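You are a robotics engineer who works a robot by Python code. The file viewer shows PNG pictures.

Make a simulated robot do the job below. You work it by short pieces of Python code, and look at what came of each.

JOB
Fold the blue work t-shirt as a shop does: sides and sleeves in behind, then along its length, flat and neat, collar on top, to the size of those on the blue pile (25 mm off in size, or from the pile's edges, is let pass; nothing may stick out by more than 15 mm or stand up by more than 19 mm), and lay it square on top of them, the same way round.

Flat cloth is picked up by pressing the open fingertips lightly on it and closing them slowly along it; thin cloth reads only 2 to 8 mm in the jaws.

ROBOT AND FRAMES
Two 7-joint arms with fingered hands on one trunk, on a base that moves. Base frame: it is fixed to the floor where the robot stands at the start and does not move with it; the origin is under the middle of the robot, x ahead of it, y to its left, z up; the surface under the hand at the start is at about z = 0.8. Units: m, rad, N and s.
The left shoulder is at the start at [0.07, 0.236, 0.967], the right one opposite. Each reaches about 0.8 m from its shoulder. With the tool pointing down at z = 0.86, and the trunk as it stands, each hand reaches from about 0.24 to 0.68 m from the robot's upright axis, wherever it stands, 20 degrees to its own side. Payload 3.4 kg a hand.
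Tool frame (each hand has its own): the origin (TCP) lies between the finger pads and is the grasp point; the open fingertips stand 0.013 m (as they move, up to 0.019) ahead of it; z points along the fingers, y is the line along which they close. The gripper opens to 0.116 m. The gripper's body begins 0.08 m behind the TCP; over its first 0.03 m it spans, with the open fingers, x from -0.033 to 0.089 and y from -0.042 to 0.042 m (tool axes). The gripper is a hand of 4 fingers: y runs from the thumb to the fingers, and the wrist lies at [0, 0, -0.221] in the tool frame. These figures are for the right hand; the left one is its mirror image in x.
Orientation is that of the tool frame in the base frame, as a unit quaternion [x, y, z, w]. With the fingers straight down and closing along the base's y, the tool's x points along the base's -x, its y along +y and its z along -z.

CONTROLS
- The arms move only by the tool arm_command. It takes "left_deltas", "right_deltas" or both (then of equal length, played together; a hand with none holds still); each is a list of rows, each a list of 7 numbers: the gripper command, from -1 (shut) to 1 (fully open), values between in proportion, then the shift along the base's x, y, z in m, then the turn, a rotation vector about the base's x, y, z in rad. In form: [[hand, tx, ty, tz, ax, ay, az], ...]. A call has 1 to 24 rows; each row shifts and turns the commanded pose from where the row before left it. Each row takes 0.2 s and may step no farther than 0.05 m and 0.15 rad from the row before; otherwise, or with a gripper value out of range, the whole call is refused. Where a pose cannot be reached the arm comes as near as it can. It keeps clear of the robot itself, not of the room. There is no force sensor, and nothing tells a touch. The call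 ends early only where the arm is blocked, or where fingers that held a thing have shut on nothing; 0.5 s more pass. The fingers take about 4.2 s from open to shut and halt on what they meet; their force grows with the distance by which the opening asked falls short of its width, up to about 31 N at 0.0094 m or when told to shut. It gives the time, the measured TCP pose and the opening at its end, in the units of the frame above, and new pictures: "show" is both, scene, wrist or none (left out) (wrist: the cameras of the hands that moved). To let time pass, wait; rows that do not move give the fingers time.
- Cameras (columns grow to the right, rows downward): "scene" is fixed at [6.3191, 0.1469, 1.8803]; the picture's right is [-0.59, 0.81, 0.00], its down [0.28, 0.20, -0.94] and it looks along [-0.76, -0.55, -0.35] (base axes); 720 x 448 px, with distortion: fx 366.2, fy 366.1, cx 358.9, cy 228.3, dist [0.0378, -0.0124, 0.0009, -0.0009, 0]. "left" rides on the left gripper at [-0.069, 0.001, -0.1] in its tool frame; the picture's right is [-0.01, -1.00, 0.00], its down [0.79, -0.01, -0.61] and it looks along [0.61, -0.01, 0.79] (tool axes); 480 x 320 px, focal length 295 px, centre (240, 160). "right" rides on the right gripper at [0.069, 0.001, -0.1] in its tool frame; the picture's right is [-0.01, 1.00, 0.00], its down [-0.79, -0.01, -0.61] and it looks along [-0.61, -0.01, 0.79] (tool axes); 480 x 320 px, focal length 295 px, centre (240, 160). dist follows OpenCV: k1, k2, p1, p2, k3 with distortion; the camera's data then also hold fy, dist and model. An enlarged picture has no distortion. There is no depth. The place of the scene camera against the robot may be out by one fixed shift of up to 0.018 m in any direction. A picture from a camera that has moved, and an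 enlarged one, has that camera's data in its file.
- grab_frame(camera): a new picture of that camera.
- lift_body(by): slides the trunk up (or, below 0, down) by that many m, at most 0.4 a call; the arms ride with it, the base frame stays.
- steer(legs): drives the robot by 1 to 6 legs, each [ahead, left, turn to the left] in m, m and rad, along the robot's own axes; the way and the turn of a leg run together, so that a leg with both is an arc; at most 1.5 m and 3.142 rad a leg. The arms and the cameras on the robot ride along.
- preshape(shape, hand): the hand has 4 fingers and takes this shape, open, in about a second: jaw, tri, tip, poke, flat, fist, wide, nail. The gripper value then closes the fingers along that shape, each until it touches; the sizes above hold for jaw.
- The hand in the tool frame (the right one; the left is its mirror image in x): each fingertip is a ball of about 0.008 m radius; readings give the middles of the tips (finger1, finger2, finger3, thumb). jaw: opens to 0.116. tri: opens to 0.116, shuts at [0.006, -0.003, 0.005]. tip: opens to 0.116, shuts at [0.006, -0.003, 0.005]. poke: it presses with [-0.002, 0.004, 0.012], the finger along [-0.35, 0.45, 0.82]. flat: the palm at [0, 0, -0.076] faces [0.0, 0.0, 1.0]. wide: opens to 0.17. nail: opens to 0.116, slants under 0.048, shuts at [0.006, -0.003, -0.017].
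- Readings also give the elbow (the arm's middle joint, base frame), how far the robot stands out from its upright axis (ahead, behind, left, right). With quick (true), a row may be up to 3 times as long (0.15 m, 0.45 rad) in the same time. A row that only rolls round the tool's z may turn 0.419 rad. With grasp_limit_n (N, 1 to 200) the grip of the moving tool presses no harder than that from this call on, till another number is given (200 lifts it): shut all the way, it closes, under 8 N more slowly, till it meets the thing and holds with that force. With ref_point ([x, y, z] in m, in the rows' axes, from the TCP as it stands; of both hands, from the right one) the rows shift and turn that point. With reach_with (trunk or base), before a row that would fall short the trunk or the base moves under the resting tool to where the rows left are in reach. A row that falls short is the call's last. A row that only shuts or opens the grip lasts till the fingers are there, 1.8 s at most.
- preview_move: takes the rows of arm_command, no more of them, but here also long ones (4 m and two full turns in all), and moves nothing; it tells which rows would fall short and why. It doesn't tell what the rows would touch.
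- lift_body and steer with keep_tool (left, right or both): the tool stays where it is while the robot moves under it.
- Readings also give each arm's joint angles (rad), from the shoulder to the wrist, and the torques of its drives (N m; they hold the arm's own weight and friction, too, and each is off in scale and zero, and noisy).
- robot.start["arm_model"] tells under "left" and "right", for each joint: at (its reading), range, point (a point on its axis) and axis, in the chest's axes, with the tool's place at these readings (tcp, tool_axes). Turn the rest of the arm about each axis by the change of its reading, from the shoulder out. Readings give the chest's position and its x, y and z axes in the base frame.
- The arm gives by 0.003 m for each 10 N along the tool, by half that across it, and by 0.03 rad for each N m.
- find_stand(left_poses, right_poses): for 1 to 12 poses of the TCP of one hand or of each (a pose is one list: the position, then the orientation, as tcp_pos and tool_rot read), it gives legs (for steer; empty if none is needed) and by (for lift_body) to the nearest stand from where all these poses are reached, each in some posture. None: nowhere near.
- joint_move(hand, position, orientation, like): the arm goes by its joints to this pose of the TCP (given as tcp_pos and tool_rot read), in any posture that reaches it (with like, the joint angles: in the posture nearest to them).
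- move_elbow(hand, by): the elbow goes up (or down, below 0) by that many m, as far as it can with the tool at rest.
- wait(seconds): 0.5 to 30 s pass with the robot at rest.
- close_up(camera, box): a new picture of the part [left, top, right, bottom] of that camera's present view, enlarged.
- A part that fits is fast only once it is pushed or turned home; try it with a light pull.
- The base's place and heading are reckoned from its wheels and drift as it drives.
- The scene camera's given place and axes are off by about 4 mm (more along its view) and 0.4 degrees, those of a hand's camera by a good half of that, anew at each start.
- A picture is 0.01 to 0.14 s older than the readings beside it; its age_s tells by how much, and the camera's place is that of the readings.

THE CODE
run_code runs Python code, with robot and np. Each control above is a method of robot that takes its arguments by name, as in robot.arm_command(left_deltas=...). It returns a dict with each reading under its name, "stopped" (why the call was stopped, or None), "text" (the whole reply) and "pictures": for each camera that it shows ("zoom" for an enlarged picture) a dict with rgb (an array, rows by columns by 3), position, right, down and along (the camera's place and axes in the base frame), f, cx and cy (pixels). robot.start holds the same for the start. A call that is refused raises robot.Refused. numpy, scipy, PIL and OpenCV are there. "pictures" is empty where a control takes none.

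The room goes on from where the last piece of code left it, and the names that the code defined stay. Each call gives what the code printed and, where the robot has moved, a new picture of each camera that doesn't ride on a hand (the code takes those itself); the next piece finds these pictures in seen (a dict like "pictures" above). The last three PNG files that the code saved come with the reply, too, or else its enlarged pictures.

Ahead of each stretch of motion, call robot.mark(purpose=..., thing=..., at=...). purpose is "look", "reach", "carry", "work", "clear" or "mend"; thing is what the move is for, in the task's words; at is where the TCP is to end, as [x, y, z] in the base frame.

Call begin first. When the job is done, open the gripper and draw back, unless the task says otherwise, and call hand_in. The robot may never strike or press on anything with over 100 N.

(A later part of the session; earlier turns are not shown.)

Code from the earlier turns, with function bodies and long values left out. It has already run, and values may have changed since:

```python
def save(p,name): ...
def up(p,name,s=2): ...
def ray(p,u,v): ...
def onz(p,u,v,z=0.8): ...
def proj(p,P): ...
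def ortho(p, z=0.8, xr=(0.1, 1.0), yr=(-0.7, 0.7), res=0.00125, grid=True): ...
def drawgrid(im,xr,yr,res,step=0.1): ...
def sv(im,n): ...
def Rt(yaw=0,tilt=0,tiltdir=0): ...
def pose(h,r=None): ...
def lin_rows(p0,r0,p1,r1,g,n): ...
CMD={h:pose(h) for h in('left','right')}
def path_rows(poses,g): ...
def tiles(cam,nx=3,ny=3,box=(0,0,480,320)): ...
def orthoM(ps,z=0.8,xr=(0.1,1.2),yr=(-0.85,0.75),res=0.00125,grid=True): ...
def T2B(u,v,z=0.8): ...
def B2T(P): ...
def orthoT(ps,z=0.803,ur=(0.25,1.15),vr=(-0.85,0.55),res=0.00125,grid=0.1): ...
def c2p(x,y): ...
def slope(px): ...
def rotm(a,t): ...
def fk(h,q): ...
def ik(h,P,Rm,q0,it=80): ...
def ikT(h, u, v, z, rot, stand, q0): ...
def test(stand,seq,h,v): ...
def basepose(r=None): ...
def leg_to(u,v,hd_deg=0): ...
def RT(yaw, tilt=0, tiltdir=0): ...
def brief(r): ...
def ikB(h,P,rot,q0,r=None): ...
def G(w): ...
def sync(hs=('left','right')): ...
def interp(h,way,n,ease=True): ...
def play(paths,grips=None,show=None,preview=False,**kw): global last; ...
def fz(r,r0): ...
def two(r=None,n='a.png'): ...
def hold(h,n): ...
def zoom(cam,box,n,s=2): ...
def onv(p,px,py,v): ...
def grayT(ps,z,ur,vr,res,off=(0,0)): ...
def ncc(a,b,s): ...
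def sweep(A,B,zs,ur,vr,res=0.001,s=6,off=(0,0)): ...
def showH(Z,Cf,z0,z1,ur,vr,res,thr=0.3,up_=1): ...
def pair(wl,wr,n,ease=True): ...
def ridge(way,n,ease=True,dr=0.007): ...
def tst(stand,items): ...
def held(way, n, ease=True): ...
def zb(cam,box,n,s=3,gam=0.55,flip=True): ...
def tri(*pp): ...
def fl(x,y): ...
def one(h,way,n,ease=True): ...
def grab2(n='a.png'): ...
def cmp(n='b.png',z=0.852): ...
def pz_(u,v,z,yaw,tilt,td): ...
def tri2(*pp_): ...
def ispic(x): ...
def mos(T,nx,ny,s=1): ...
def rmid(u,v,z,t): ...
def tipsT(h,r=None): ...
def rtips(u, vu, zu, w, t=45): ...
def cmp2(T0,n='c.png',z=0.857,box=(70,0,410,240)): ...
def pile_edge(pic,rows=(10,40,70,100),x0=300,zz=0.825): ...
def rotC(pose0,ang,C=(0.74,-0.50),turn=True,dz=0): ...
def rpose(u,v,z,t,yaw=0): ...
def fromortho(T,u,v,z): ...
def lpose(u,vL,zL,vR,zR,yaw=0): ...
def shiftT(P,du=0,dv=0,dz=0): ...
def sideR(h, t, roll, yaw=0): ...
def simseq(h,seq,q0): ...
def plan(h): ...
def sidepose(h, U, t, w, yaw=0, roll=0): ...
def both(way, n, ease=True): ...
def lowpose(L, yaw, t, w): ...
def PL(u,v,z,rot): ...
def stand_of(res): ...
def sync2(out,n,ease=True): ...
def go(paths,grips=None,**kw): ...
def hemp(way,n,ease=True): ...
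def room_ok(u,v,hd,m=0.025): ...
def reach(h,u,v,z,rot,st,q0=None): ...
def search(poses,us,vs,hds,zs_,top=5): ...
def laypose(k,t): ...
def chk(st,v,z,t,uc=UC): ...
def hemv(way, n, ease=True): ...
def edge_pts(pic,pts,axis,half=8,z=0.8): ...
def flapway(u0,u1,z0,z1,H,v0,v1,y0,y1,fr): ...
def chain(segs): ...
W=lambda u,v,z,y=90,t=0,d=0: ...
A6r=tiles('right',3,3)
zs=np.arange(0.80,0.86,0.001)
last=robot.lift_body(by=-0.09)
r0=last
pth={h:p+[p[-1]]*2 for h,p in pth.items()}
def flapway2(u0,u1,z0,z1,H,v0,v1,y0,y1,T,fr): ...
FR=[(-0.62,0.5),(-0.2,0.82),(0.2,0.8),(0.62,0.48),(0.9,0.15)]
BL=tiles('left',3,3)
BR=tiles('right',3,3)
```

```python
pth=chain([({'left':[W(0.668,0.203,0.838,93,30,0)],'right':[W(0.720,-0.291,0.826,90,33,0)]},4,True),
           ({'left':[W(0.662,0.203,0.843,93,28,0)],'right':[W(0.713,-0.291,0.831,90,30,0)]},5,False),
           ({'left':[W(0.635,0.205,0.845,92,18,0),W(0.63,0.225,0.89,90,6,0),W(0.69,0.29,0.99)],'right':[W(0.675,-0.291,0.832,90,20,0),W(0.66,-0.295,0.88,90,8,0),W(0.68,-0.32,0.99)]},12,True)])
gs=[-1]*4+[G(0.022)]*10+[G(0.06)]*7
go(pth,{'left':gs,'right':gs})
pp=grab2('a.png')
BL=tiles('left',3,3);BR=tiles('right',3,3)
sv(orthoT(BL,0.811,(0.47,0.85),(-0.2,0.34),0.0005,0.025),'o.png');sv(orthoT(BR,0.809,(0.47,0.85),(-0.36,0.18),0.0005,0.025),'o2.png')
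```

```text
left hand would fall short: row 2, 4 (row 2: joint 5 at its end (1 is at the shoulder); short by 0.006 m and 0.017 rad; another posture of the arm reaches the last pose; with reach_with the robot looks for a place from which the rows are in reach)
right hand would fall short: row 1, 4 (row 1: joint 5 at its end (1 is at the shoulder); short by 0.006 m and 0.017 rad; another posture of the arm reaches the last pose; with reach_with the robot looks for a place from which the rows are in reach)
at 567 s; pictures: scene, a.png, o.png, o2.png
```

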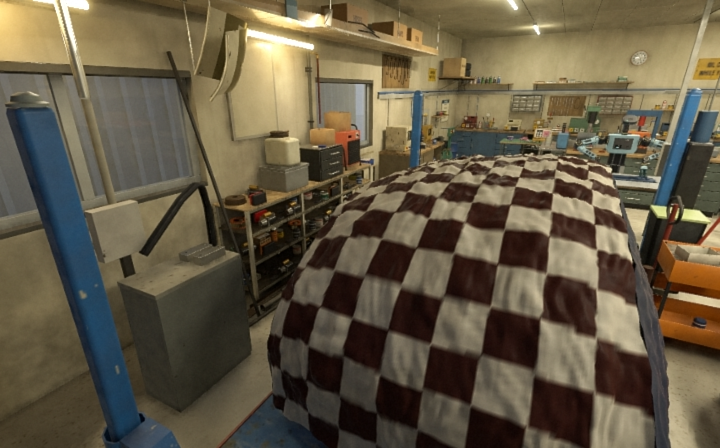

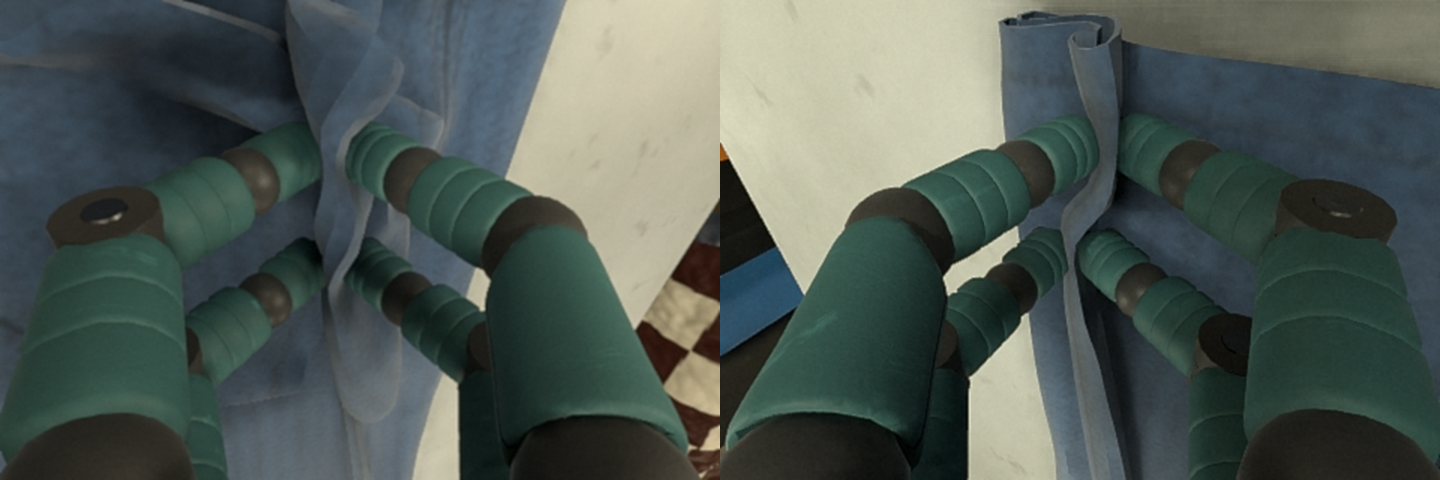

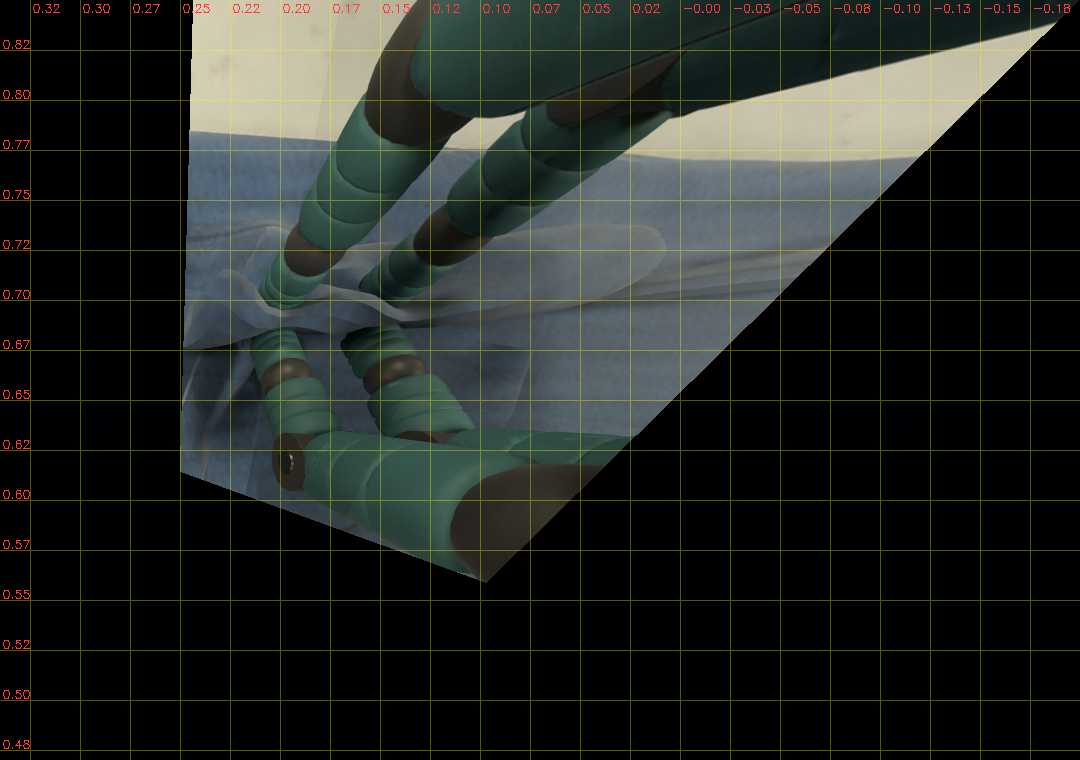

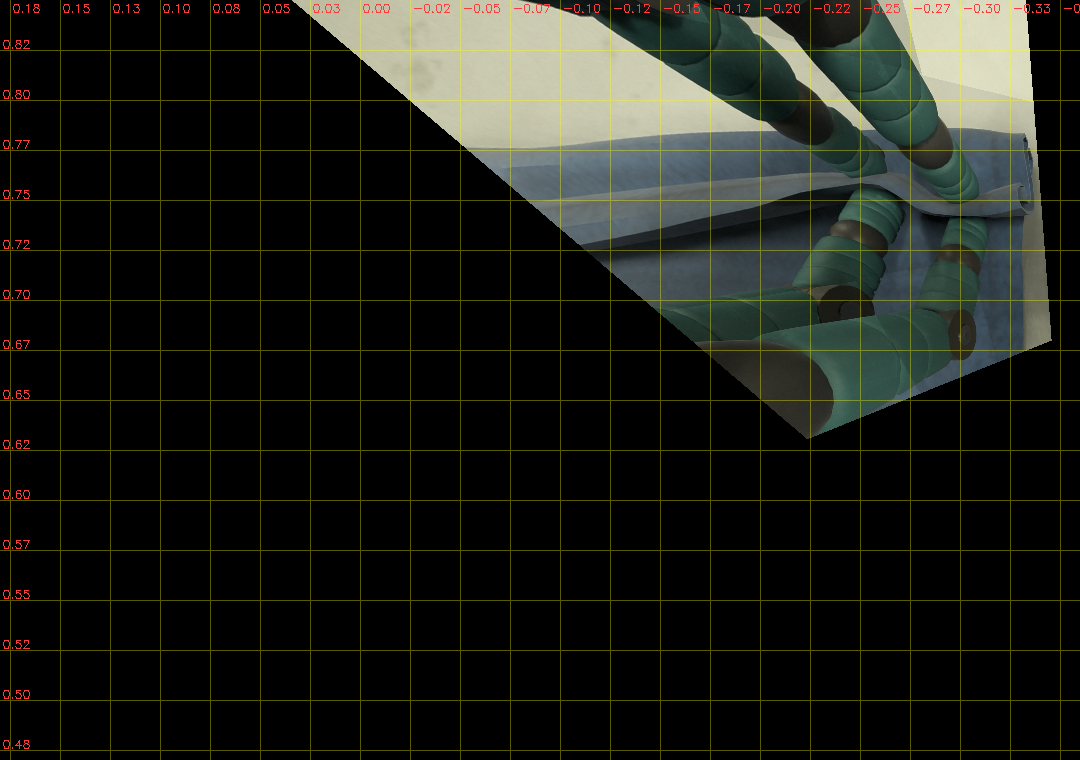

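```python
pth=chain([({'left':[W(0.667,0.203,0.837,93,22,0)],'right':[W(0.719,-0.291,0.826,90,24,0)]},4,True),
           ({'left':[W(0.658,0.203,0.840,93,17,0)],'right':[W(0.709,-0.291,0.828,90,19,0)]},5,False),
           ({'left':[W(0.63,0.205,0.842,92,8,0),W(0.635,0.225,0.89,90,0,0),W(0.69,0.29,0.99)],'right':[W(0.67,-0.291,0.829,90,10,0),W(0.66,-0.295,0.88,90,3,0),W(0.68,-0.32,0.99)]},12,True)])
go(pth,{'left':gs,'right':gs})
pp=grab2('a.png')
BL=tiles('left',3,3);BR=tiles('right',3,3)
sv(orthoT(BL,0.811,(0.47,0.85),(-0.2,0.34),0.0005,0.025),'o.png');sv(orthoT(BR,0.809,(0.47,0.85),(-0.36,0.18),0.0005,0.025),'o2.png')
```

```text
every row is in reach
t 572.1 stopped None base [0.3341, -0.0006, 0.148] chest [0.3334, -0.0028, 1.2318]
left T [0.6891 0.289  0.9899] w 0.0605 zaxis [ 0.002  0.001 -1.   ] xaxis [ 0.002 -1.    -0.001] q [1.367, 1.52, -1.431, 2.22, -1.621, 1.524, 0.693] tq [5.99, 1.36, 6.14, -0.11, -0.01, -0.02, 0.0]
right T [ 0.6797 -0.3202  0.9901] w 0.0598 zaxis [-0.003  0.    -1.   ] xaxis [-0.002 -1.    -0.   ] q [1.367, 1.398, -1.433, 2.332, -1.637, 1.55, 0.942] tq [7.46, 0.26, 6.19, 2.3, 0.03, 0.11, -0.1]
at 572 s; pictures: scene, a.png, o.png, o2.png
```

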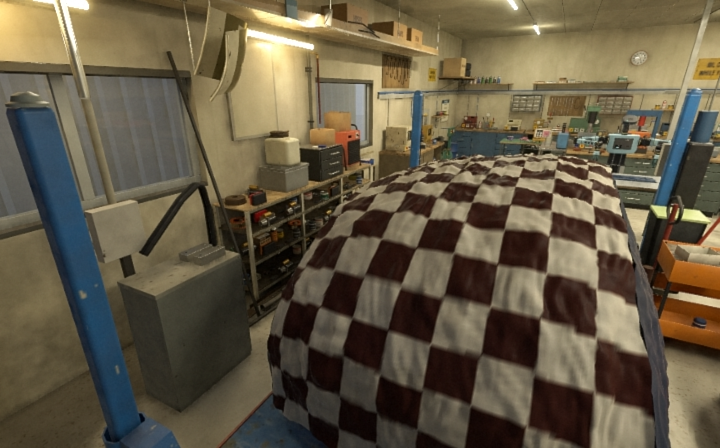

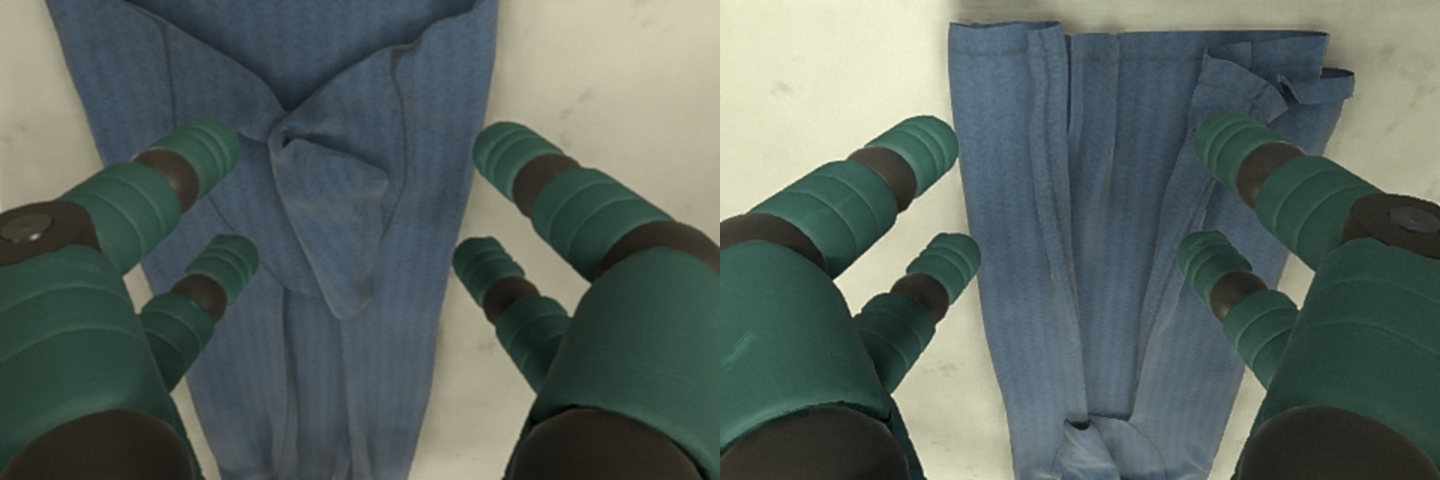

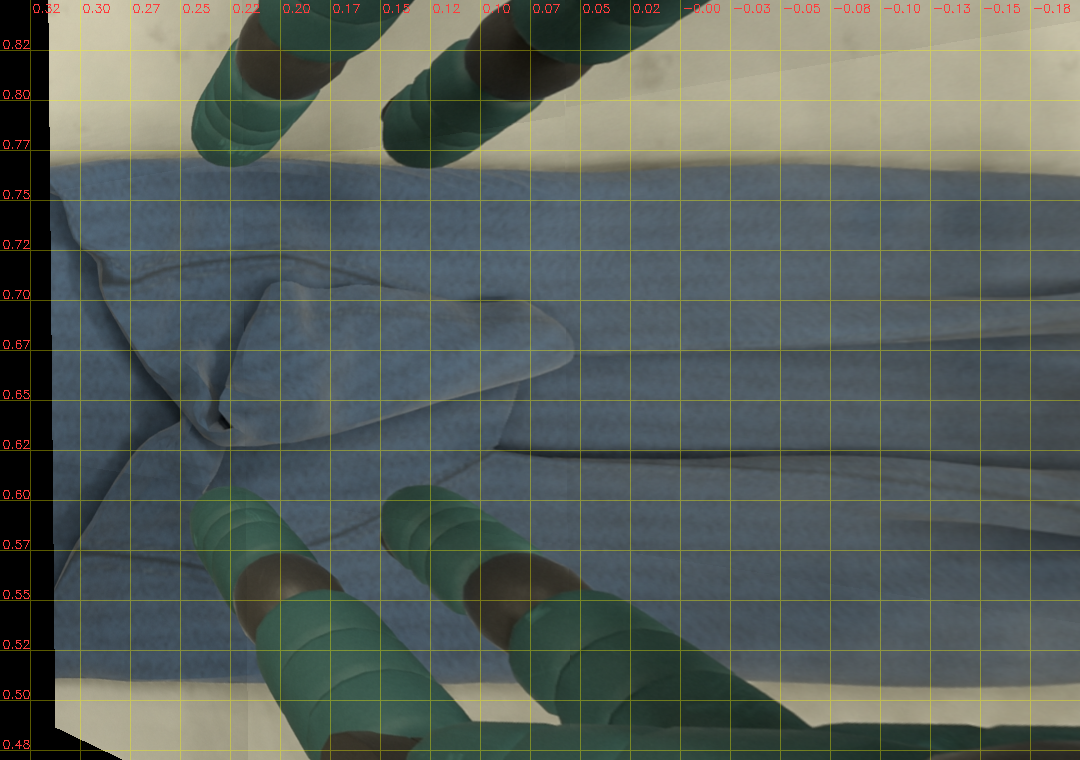

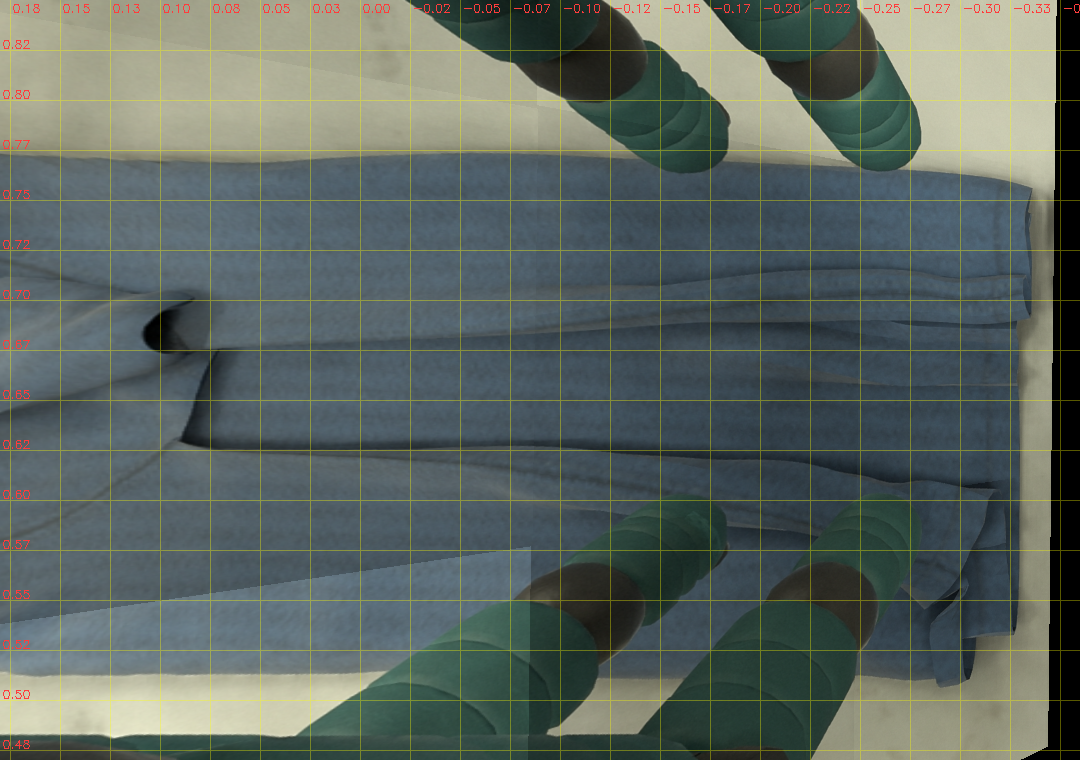

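```python
A9=BL
robot.mark(purpose='reach',thing='blue work t-shirt: end of the far sleeve',at=T2B(0.692,0.183,0.826).tolist())
go(sync2({'left':[W(0.692,0.215,0.91),W(0.692,0.185,0.865)]},6),{'left':G(0.03)})
p1=robot.grab_frame(camera='left')['pictures']['left']; up(p1,'l.png',2); B7=tiles('left',2,2,(100,0,400,260))
ur=(0.61,0.75);vr=(0.05,0.25)
Z,C=sweep(A9,B7,zs,ur,vr,0.0005,5)
sv(showH(Z,C,0.80,0.85,ur,vr,0.0005,0.25,2),'h.png')
sv(np.hstack([orthoT(B7,0.823,ur,vr,0.0003,0.02),orthoT(A9,0.823,ur,vr,0.0003,0.02)]),'o.png')
```

```text
every row is in reach
t 573.8 stopped None base [0.3341, -0.0006, 0.148] chest [0.3337, -0.0032, 1.2321]
left T [0.6908 0.1842 0.8652] w 0.0302 zaxis [ 0.002  0.004 -1.   ] xaxis [ 0.002 -1.    -0.004] q [1.241, 1.129, -1.712, 2.147, -1.944, 1.288, 1.073] tq [7.25, 1.96, 5.78, 1.17, 0.0, -0.03, 0.01]
right T [ 0.6795 -0.3203  0.9899] w 0.0598 zaxis [-0.004  0.002 -1.   ] xaxis [-0.002 -1.    -0.002] q [1.367, 1.4, -1.433, 2.334, -1.639, 1.548, 0.942] tq [7.08, 0.71, 6.29, 2.24, 0.01, 0.08, -0.11]
at 574 s; pictures: scene, l.png, h.png, o.png
```

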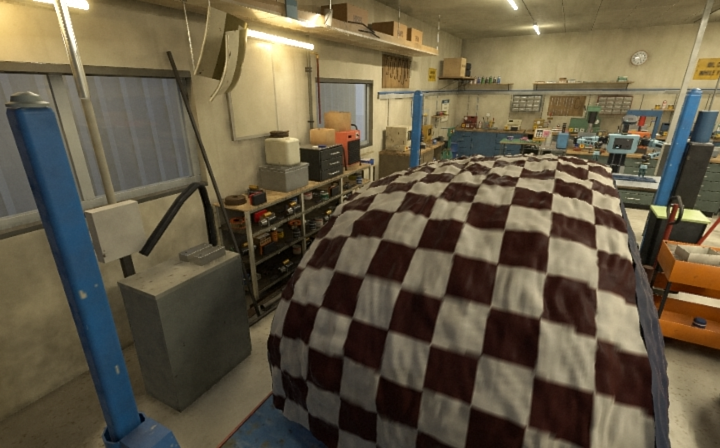

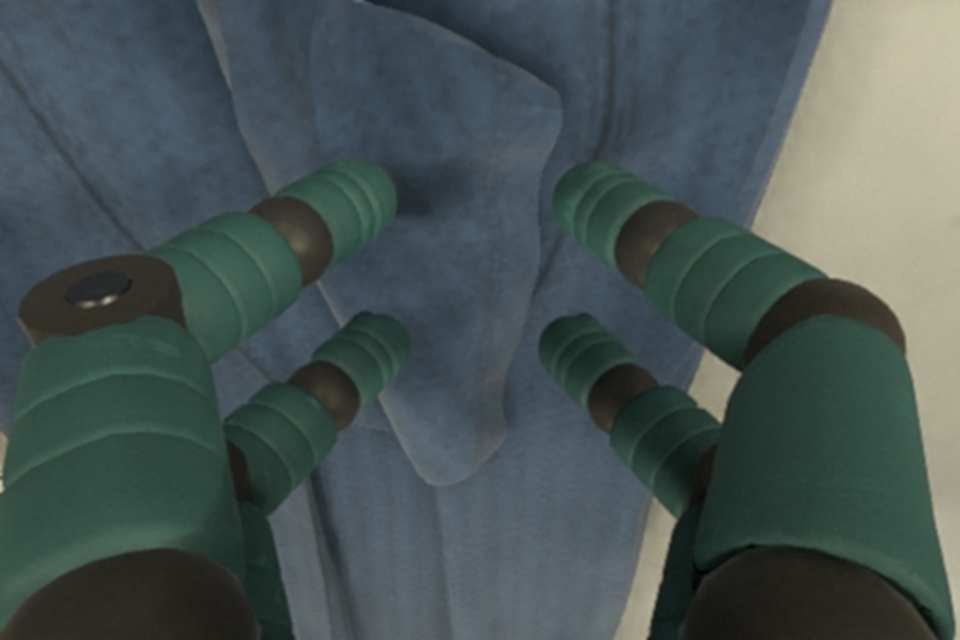

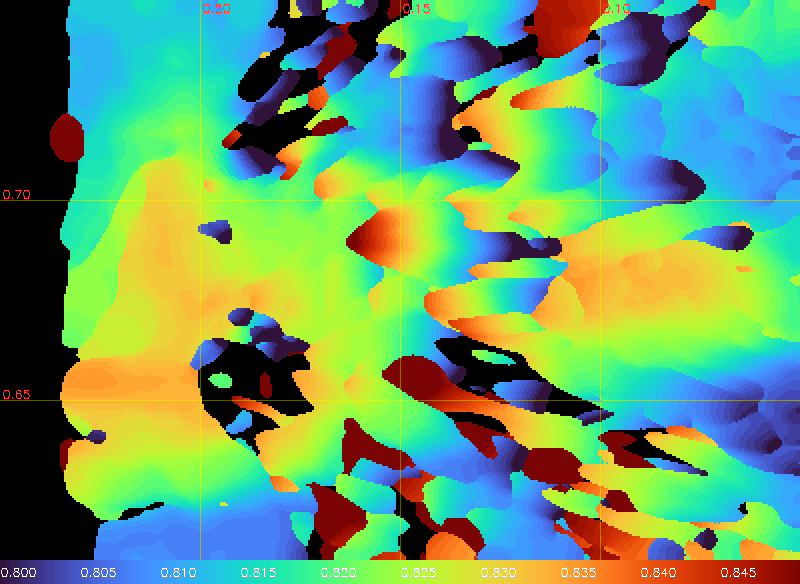

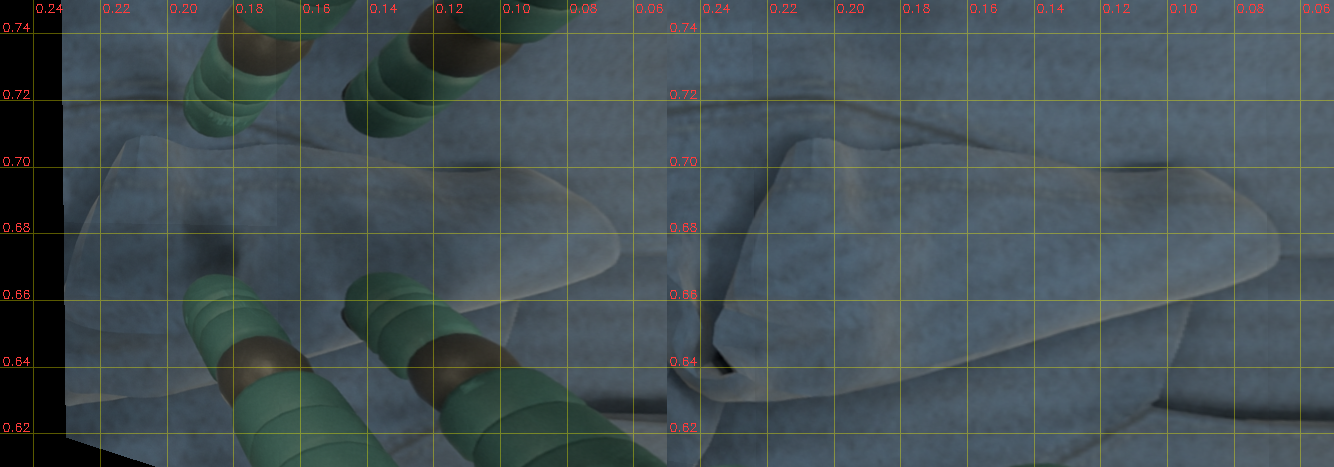

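```python
r0=last
go(sync2({'left':[W(0.693,0.186,0.8265)]},4)); print(fz(last,r0)); print(tipsT('left'))
p1=robot.grab_frame(camera='left')['pictures']['left']; up(p1,'l0.png',2)
pth=sync2({'left':[shiftT(CMD['left'],-0.012,0,0)]},5,False); pth={h:p+[p[-1]]*2 for h,p in pth.items()}
go(pth,{'left':-1})
p1=robot.grab_frame(camera='left')['pictures']['left']; up(p1,'l.png',2)
```

```text
every row is in reach
t 576.0 stopped None base [0.3341, -0.0006, 0.148] chest [0.3337, -0.0033, 1.2321]
left T [0.6924 0.1854 0.8264] w 0.0302 zaxis [ 0.002  0.004 -1.   ] xaxis [ 0.002 -1.    -0.004] q [1.168, 1.084, -1.744, 2.059, -2.014, 1.21, 1.068] tq [7.49, 2.51, 5.36, 0.73, 0.0, -0.02, -0.06]
right T [ 0.6796 -0.3204  0.9899] w 0.0598 zaxis [-0.004  0.002 -1.   ] xaxis [-0.002 -1.    -0.002] q [1.367, 1.398, -1.433, 2.332, -1.639, 1.548, 0.942] tq [7.17, 0.67, 6.14, 2.45, -0.02, 0.07, -0.12]
{'left': 0.5, 'right': 0.1}
[[0.6695 0.2046 0.8216]
 [0.6695 0.1665 0.8213]
 [0.7154 0.1671 0.8219]
 [0.7153 0.2045 0.8232]]
every row is in reach
t 578.0 stopped None base [0.3341, -0.0006, 0.148] chest [0.3337, -0.0032, 1.2321]
left T [0.6808 0.1857 0.8266] w 0.0 zaxis [ 0.002  0.004 -1.   ] xaxis [ 0.002 -1.    -0.004] q [1.157, 1.108, -1.751, 2.103, -2.037, 1.21, 1.091] tq [7.04, 1.43, 5.12, 1.05, 0.12, 0.08, -0.06]
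right T [ 0.6796 -0.3204  0.9899] w 0.0598 zaxis [-0.004  0.002 -1.   ] xaxis [-0.002 -1.    -0.002] q [1.367, 1.4, -1.433, 2.332, -1.639, 1.548, 0.942] tq [7.1, 0.73, 6.18, 2.42, 0.02, 0.07, -0.1]
at 578 s; pictures: scene, l0.png, l.png
```

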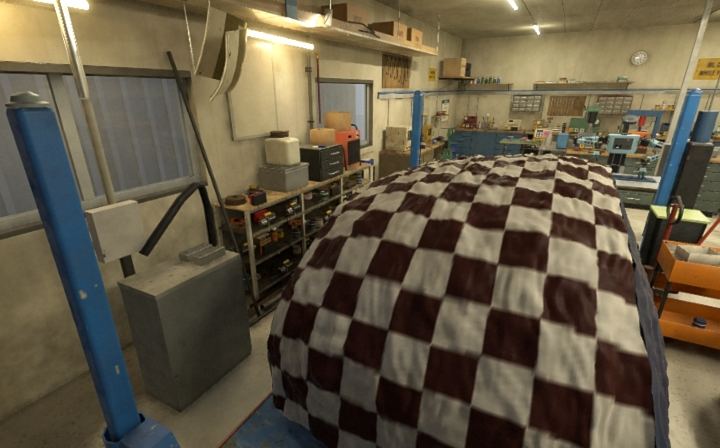

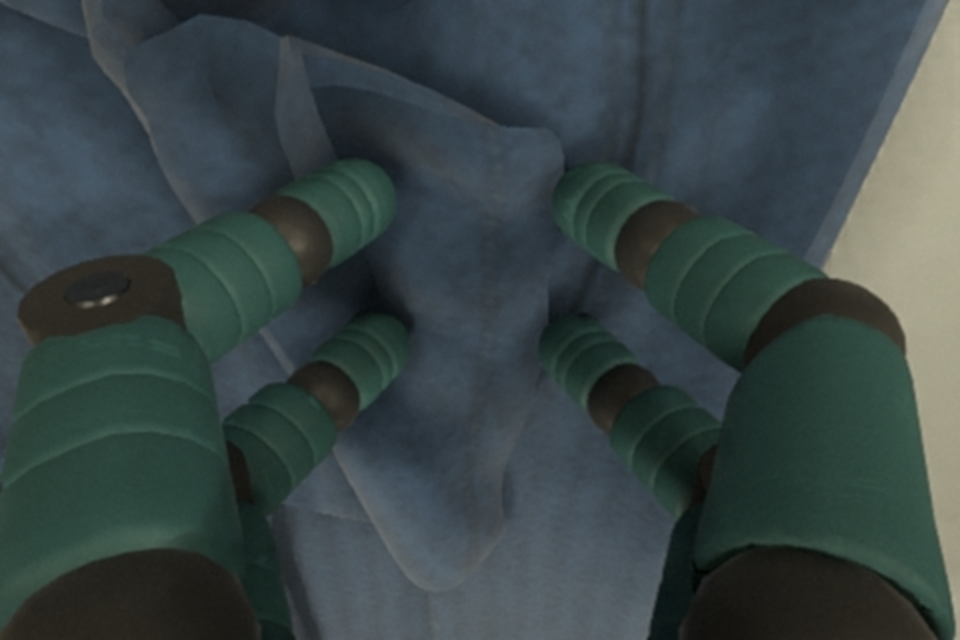

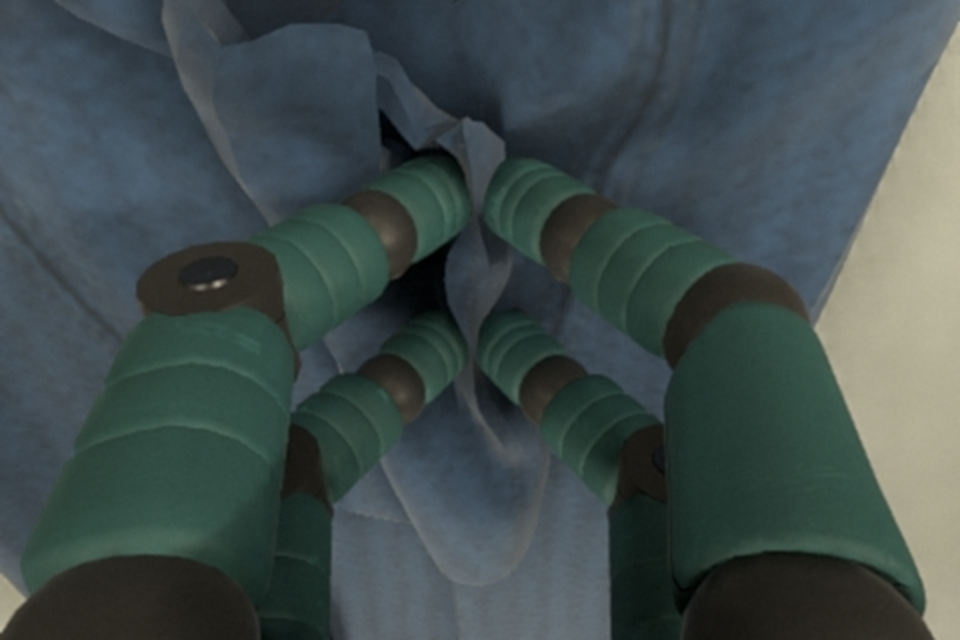

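```python
robot.mark(purpose='work',thing='blue work t-shirt: lay the far sleeve flat across the back',at=T2B(0.585,0.183,0.835).tolist())
go(sync2({'left':[W(0.662,0.186,0.853),W(0.63,0.185,0.864),W(0.592,0.184,0.84)]},7))
pp=grab2('a.png'); zs_=zoom('scene',[615,168,670,192],'s.png',2)
```

```text
every row is in reach
t 580.1 stopped None base [0.3341, -0.0006, 0.148] chest [0.3335, -0.0032, 1.2325]
left T [0.5919 0.1834 0.8399] w 0.0 zaxis [ 0.003  0.003 -1.   ] xaxis [ 0.002 -1.    -0.003] q [1.11, 1.286, -1.841, 2.421, -2.227, 1.23, 1.264] tq [4.94, 2.21, 3.82, 2.07, 0.17, 0.0, 0.05]
right T [ 0.6797 -0.3203  0.9899] w 0.0598 zaxis [-0.004  0.002 -1.   ] xaxis [-0.002 -1.    -0.002] q [1.367, 1.398, -1.435, 2.33, -1.639, 1.548, 0.942] tq [6.7, 0.29, 5.96, 2.21, -0.06, 0.02, -0.1]
at 580 s; pictures: scene, a.png, s.png
```

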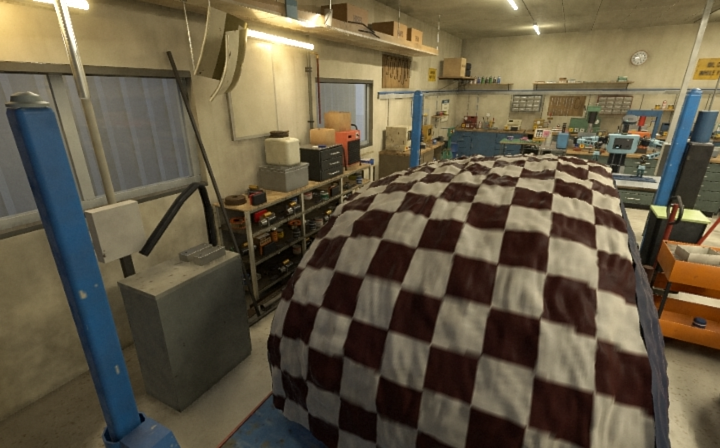

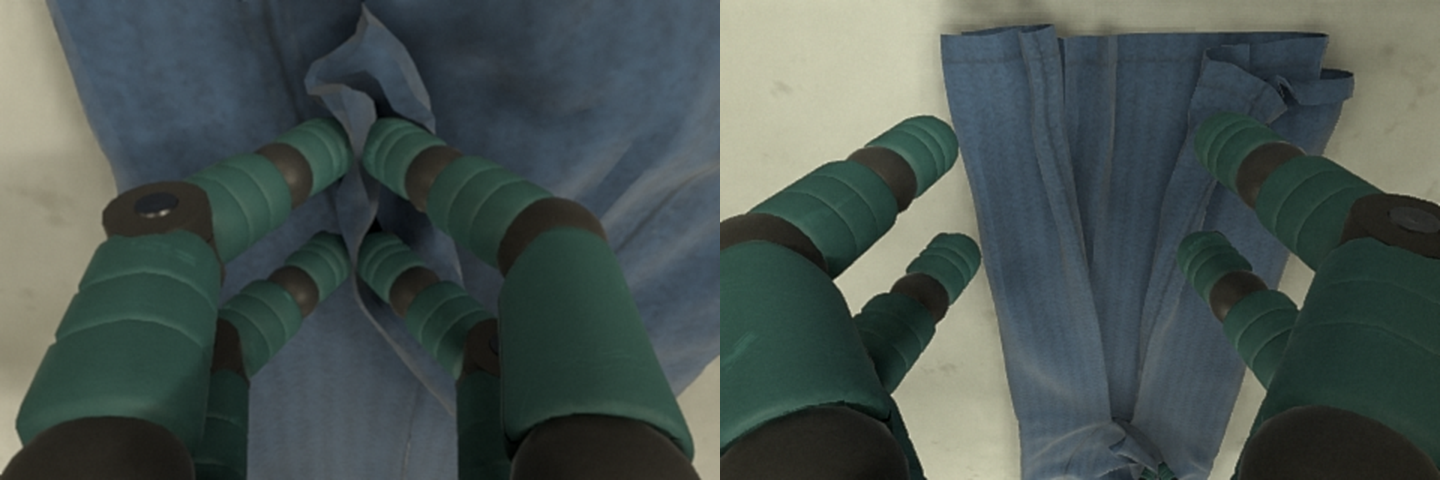

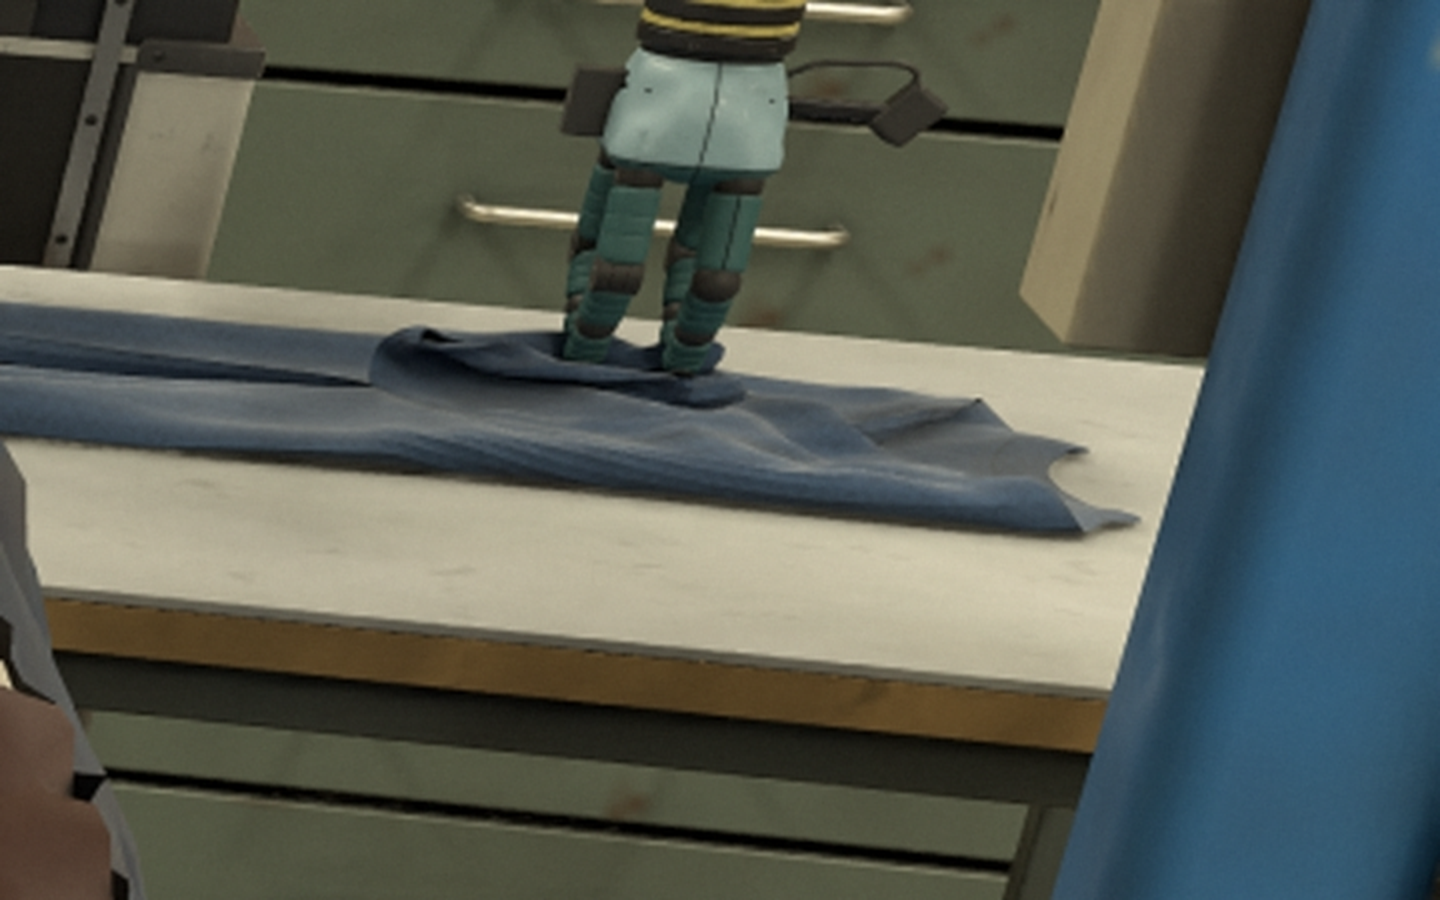

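```python
pth=chain([({'left':[W(0.578,0.183,0.836,90,4,180)]},5,False),
           ({'left':[W(0.535,0.180,0.831,90,15,180),W(0.54,0.19,0.87,90,17,180),W(0.66,0.28,0.99)]},12,True)])
gs=[G(0.02)]*11+[G(0.07)]*6
go(pth,{'left':gs})
pp=grab2('a.png'); zs_=zoom('scene',[615,168,670,192],'s.png',2)
BL=tiles('left',3,3)
sv(orthoT(BL,0.811,(0.47,0.85),(-0.2,0.34),0.0005,0.025),'o.png')
```

```text
every row is in reach
t 584.1 stopped None base [0.3341, -0.0006, 0.148] chest [0.3333, -0.0028, 1.2325]
left T [0.6593 0.2802 0.9897] w 0.0695 zaxis [ 0.     0.003 -1.   ] xaxis [ 0.003 -1.    -0.003] q [1.395, 1.599, -1.475, 2.344, -1.627, 1.511, 0.742] tq [5.16, 1.62, 5.69, -0.3, 0.0, 0.07, -0.01]
right T [ 0.6796 -0.32    0.99  ] w 0.0598 zaxis [-0.003  0.    -1.   ] xaxis [-0.002 -1.    -0.   ] q [1.367, 1.398, -1.435, 2.33, -1.639, 1.548, 0.942] tq [7.1, 0.78, 6.14, 2.42, 0.0, 0.11, -0.1]
at 584 s; pictures: scene, a.png, s.png, o.png
```

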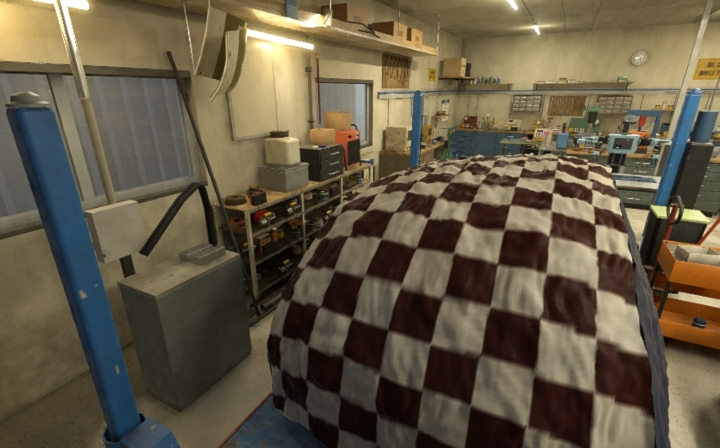

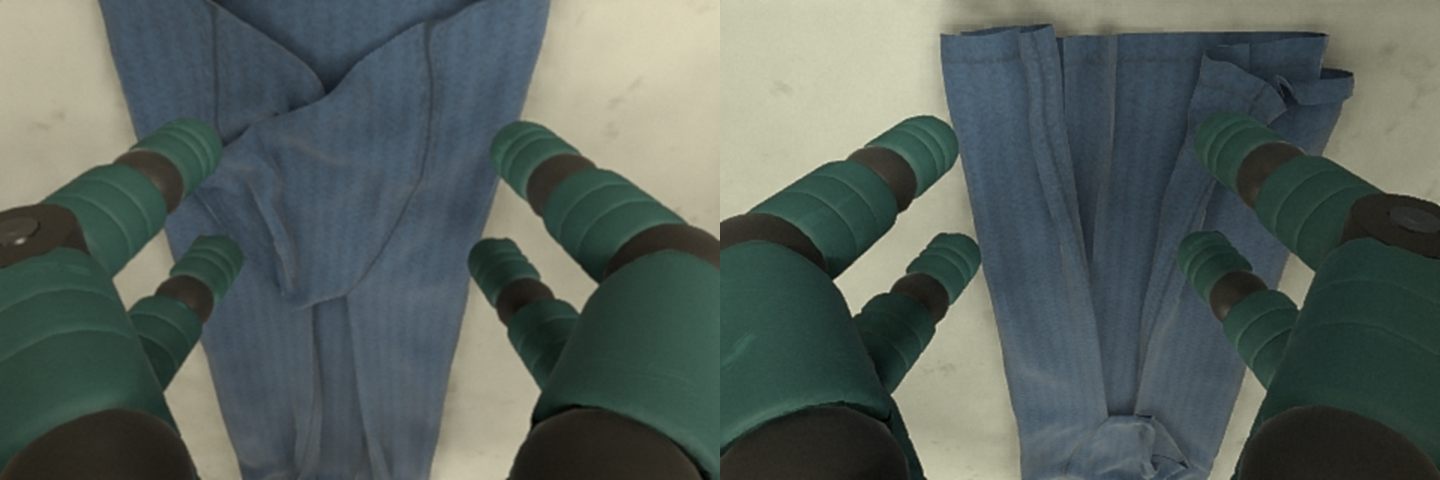

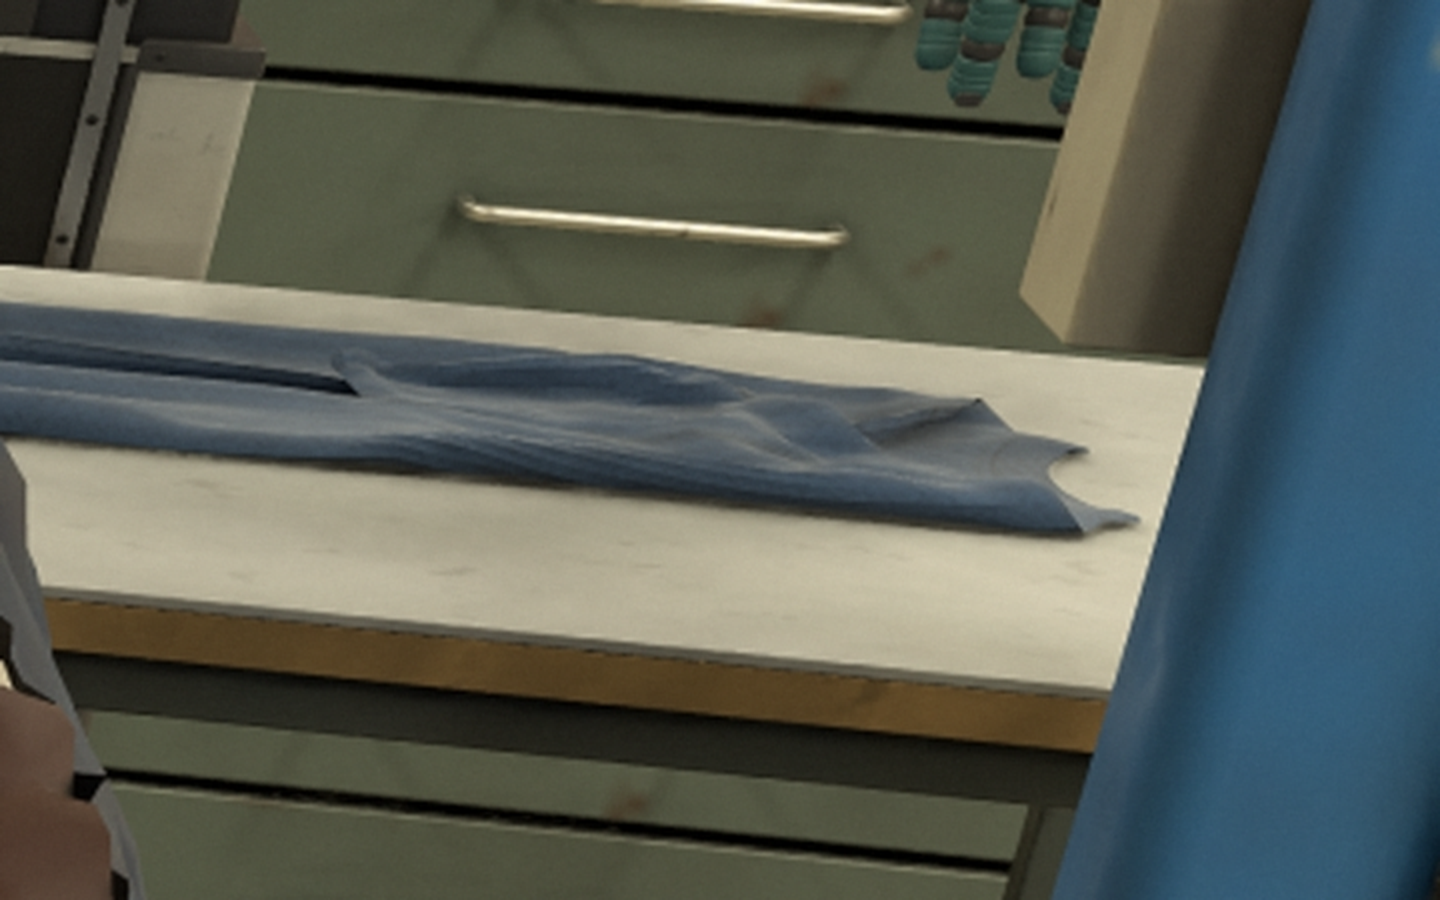

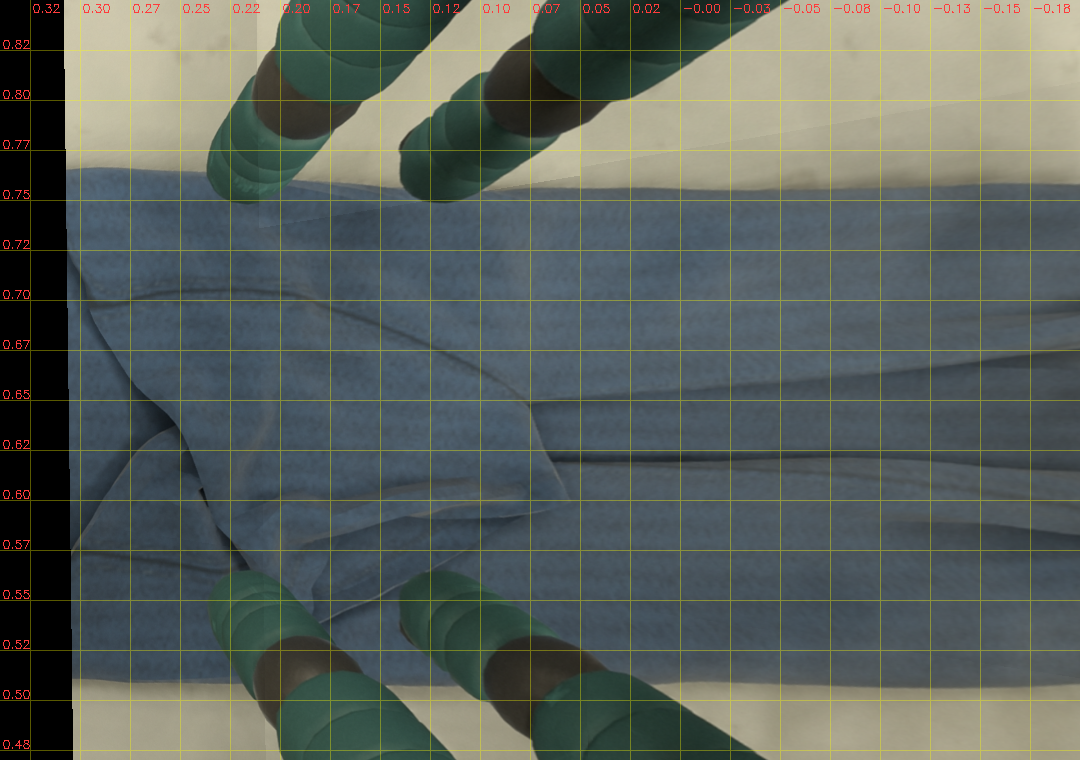

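```python
A10=BL; A10r=tiles('right',3,3)
robot.mark(purpose='mend',thing='blue work t-shirt: ease the far fold outward by 17 mm',at=T2B(0.745,0.283,0.82).tolist())
go(sync2({'left':[W(0.69,0.285,0.91,58),W(0.703,0.285,0.86,36)],'right':[W(0.67,-0.10,0.93),W(0.664,0.015,0.86)]},10),{'left':G(0.028),'right':G(0.028)})
pp=grab2('a.png')
BL=tiles('left',2,2,(60,0,420,240));BR=tiles('right',2,2,(60,0,420,240))
sv(np.hstack([orthoT(BL,0.811,(0.61,0.79),(0.19,0.37),0.0003,0.02),orthoT(BR,0.810,(0.59,0.77),(-0.04,0.14),0.0003,0.02)]),'o.png')
ur=(0.60,0.79);vr=(-0.03,0.33)
Z,C=sweep(A10,BL+BR,zs,ur,vr,0.0005,5)
sv(showH(Z,C,0.80,0.84,ur,vr,0.0005,0.25,2),'h.png')
```

```text
every row is in reach
t 587.3 stopped None base [0.3341, -0.0006, 0.148] chest [0.3339, -0.0011, 1.2314]
left T [0.7023 0.2858 0.8592] w 0.0274 zaxis [ 0.    -0.002 -1.   ] xaxis [-0.81  -0.586  0.001] q [1.281, 1.36, -1.751, 2.037, -1.85, 1.187, -0.216] tq [7.33, 1.71, 5.92, 0.61, 0.08, 0.0, -0.02]
right T [0.6641 0.0156 0.8597] w 0.0277 zaxis [-0.003  0.    -1.   ] xaxis [-0.002 -1.    -0.   ] q [1.201, 0.12, -1.702, 1.698, -1.958, 1.45, 1.635] tq [11.34, -1.98, 6.63, 4.0, -0.03, -0.02, -0.15]
at 587 s; pictures: scene, a.png, o.png, h.png
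```

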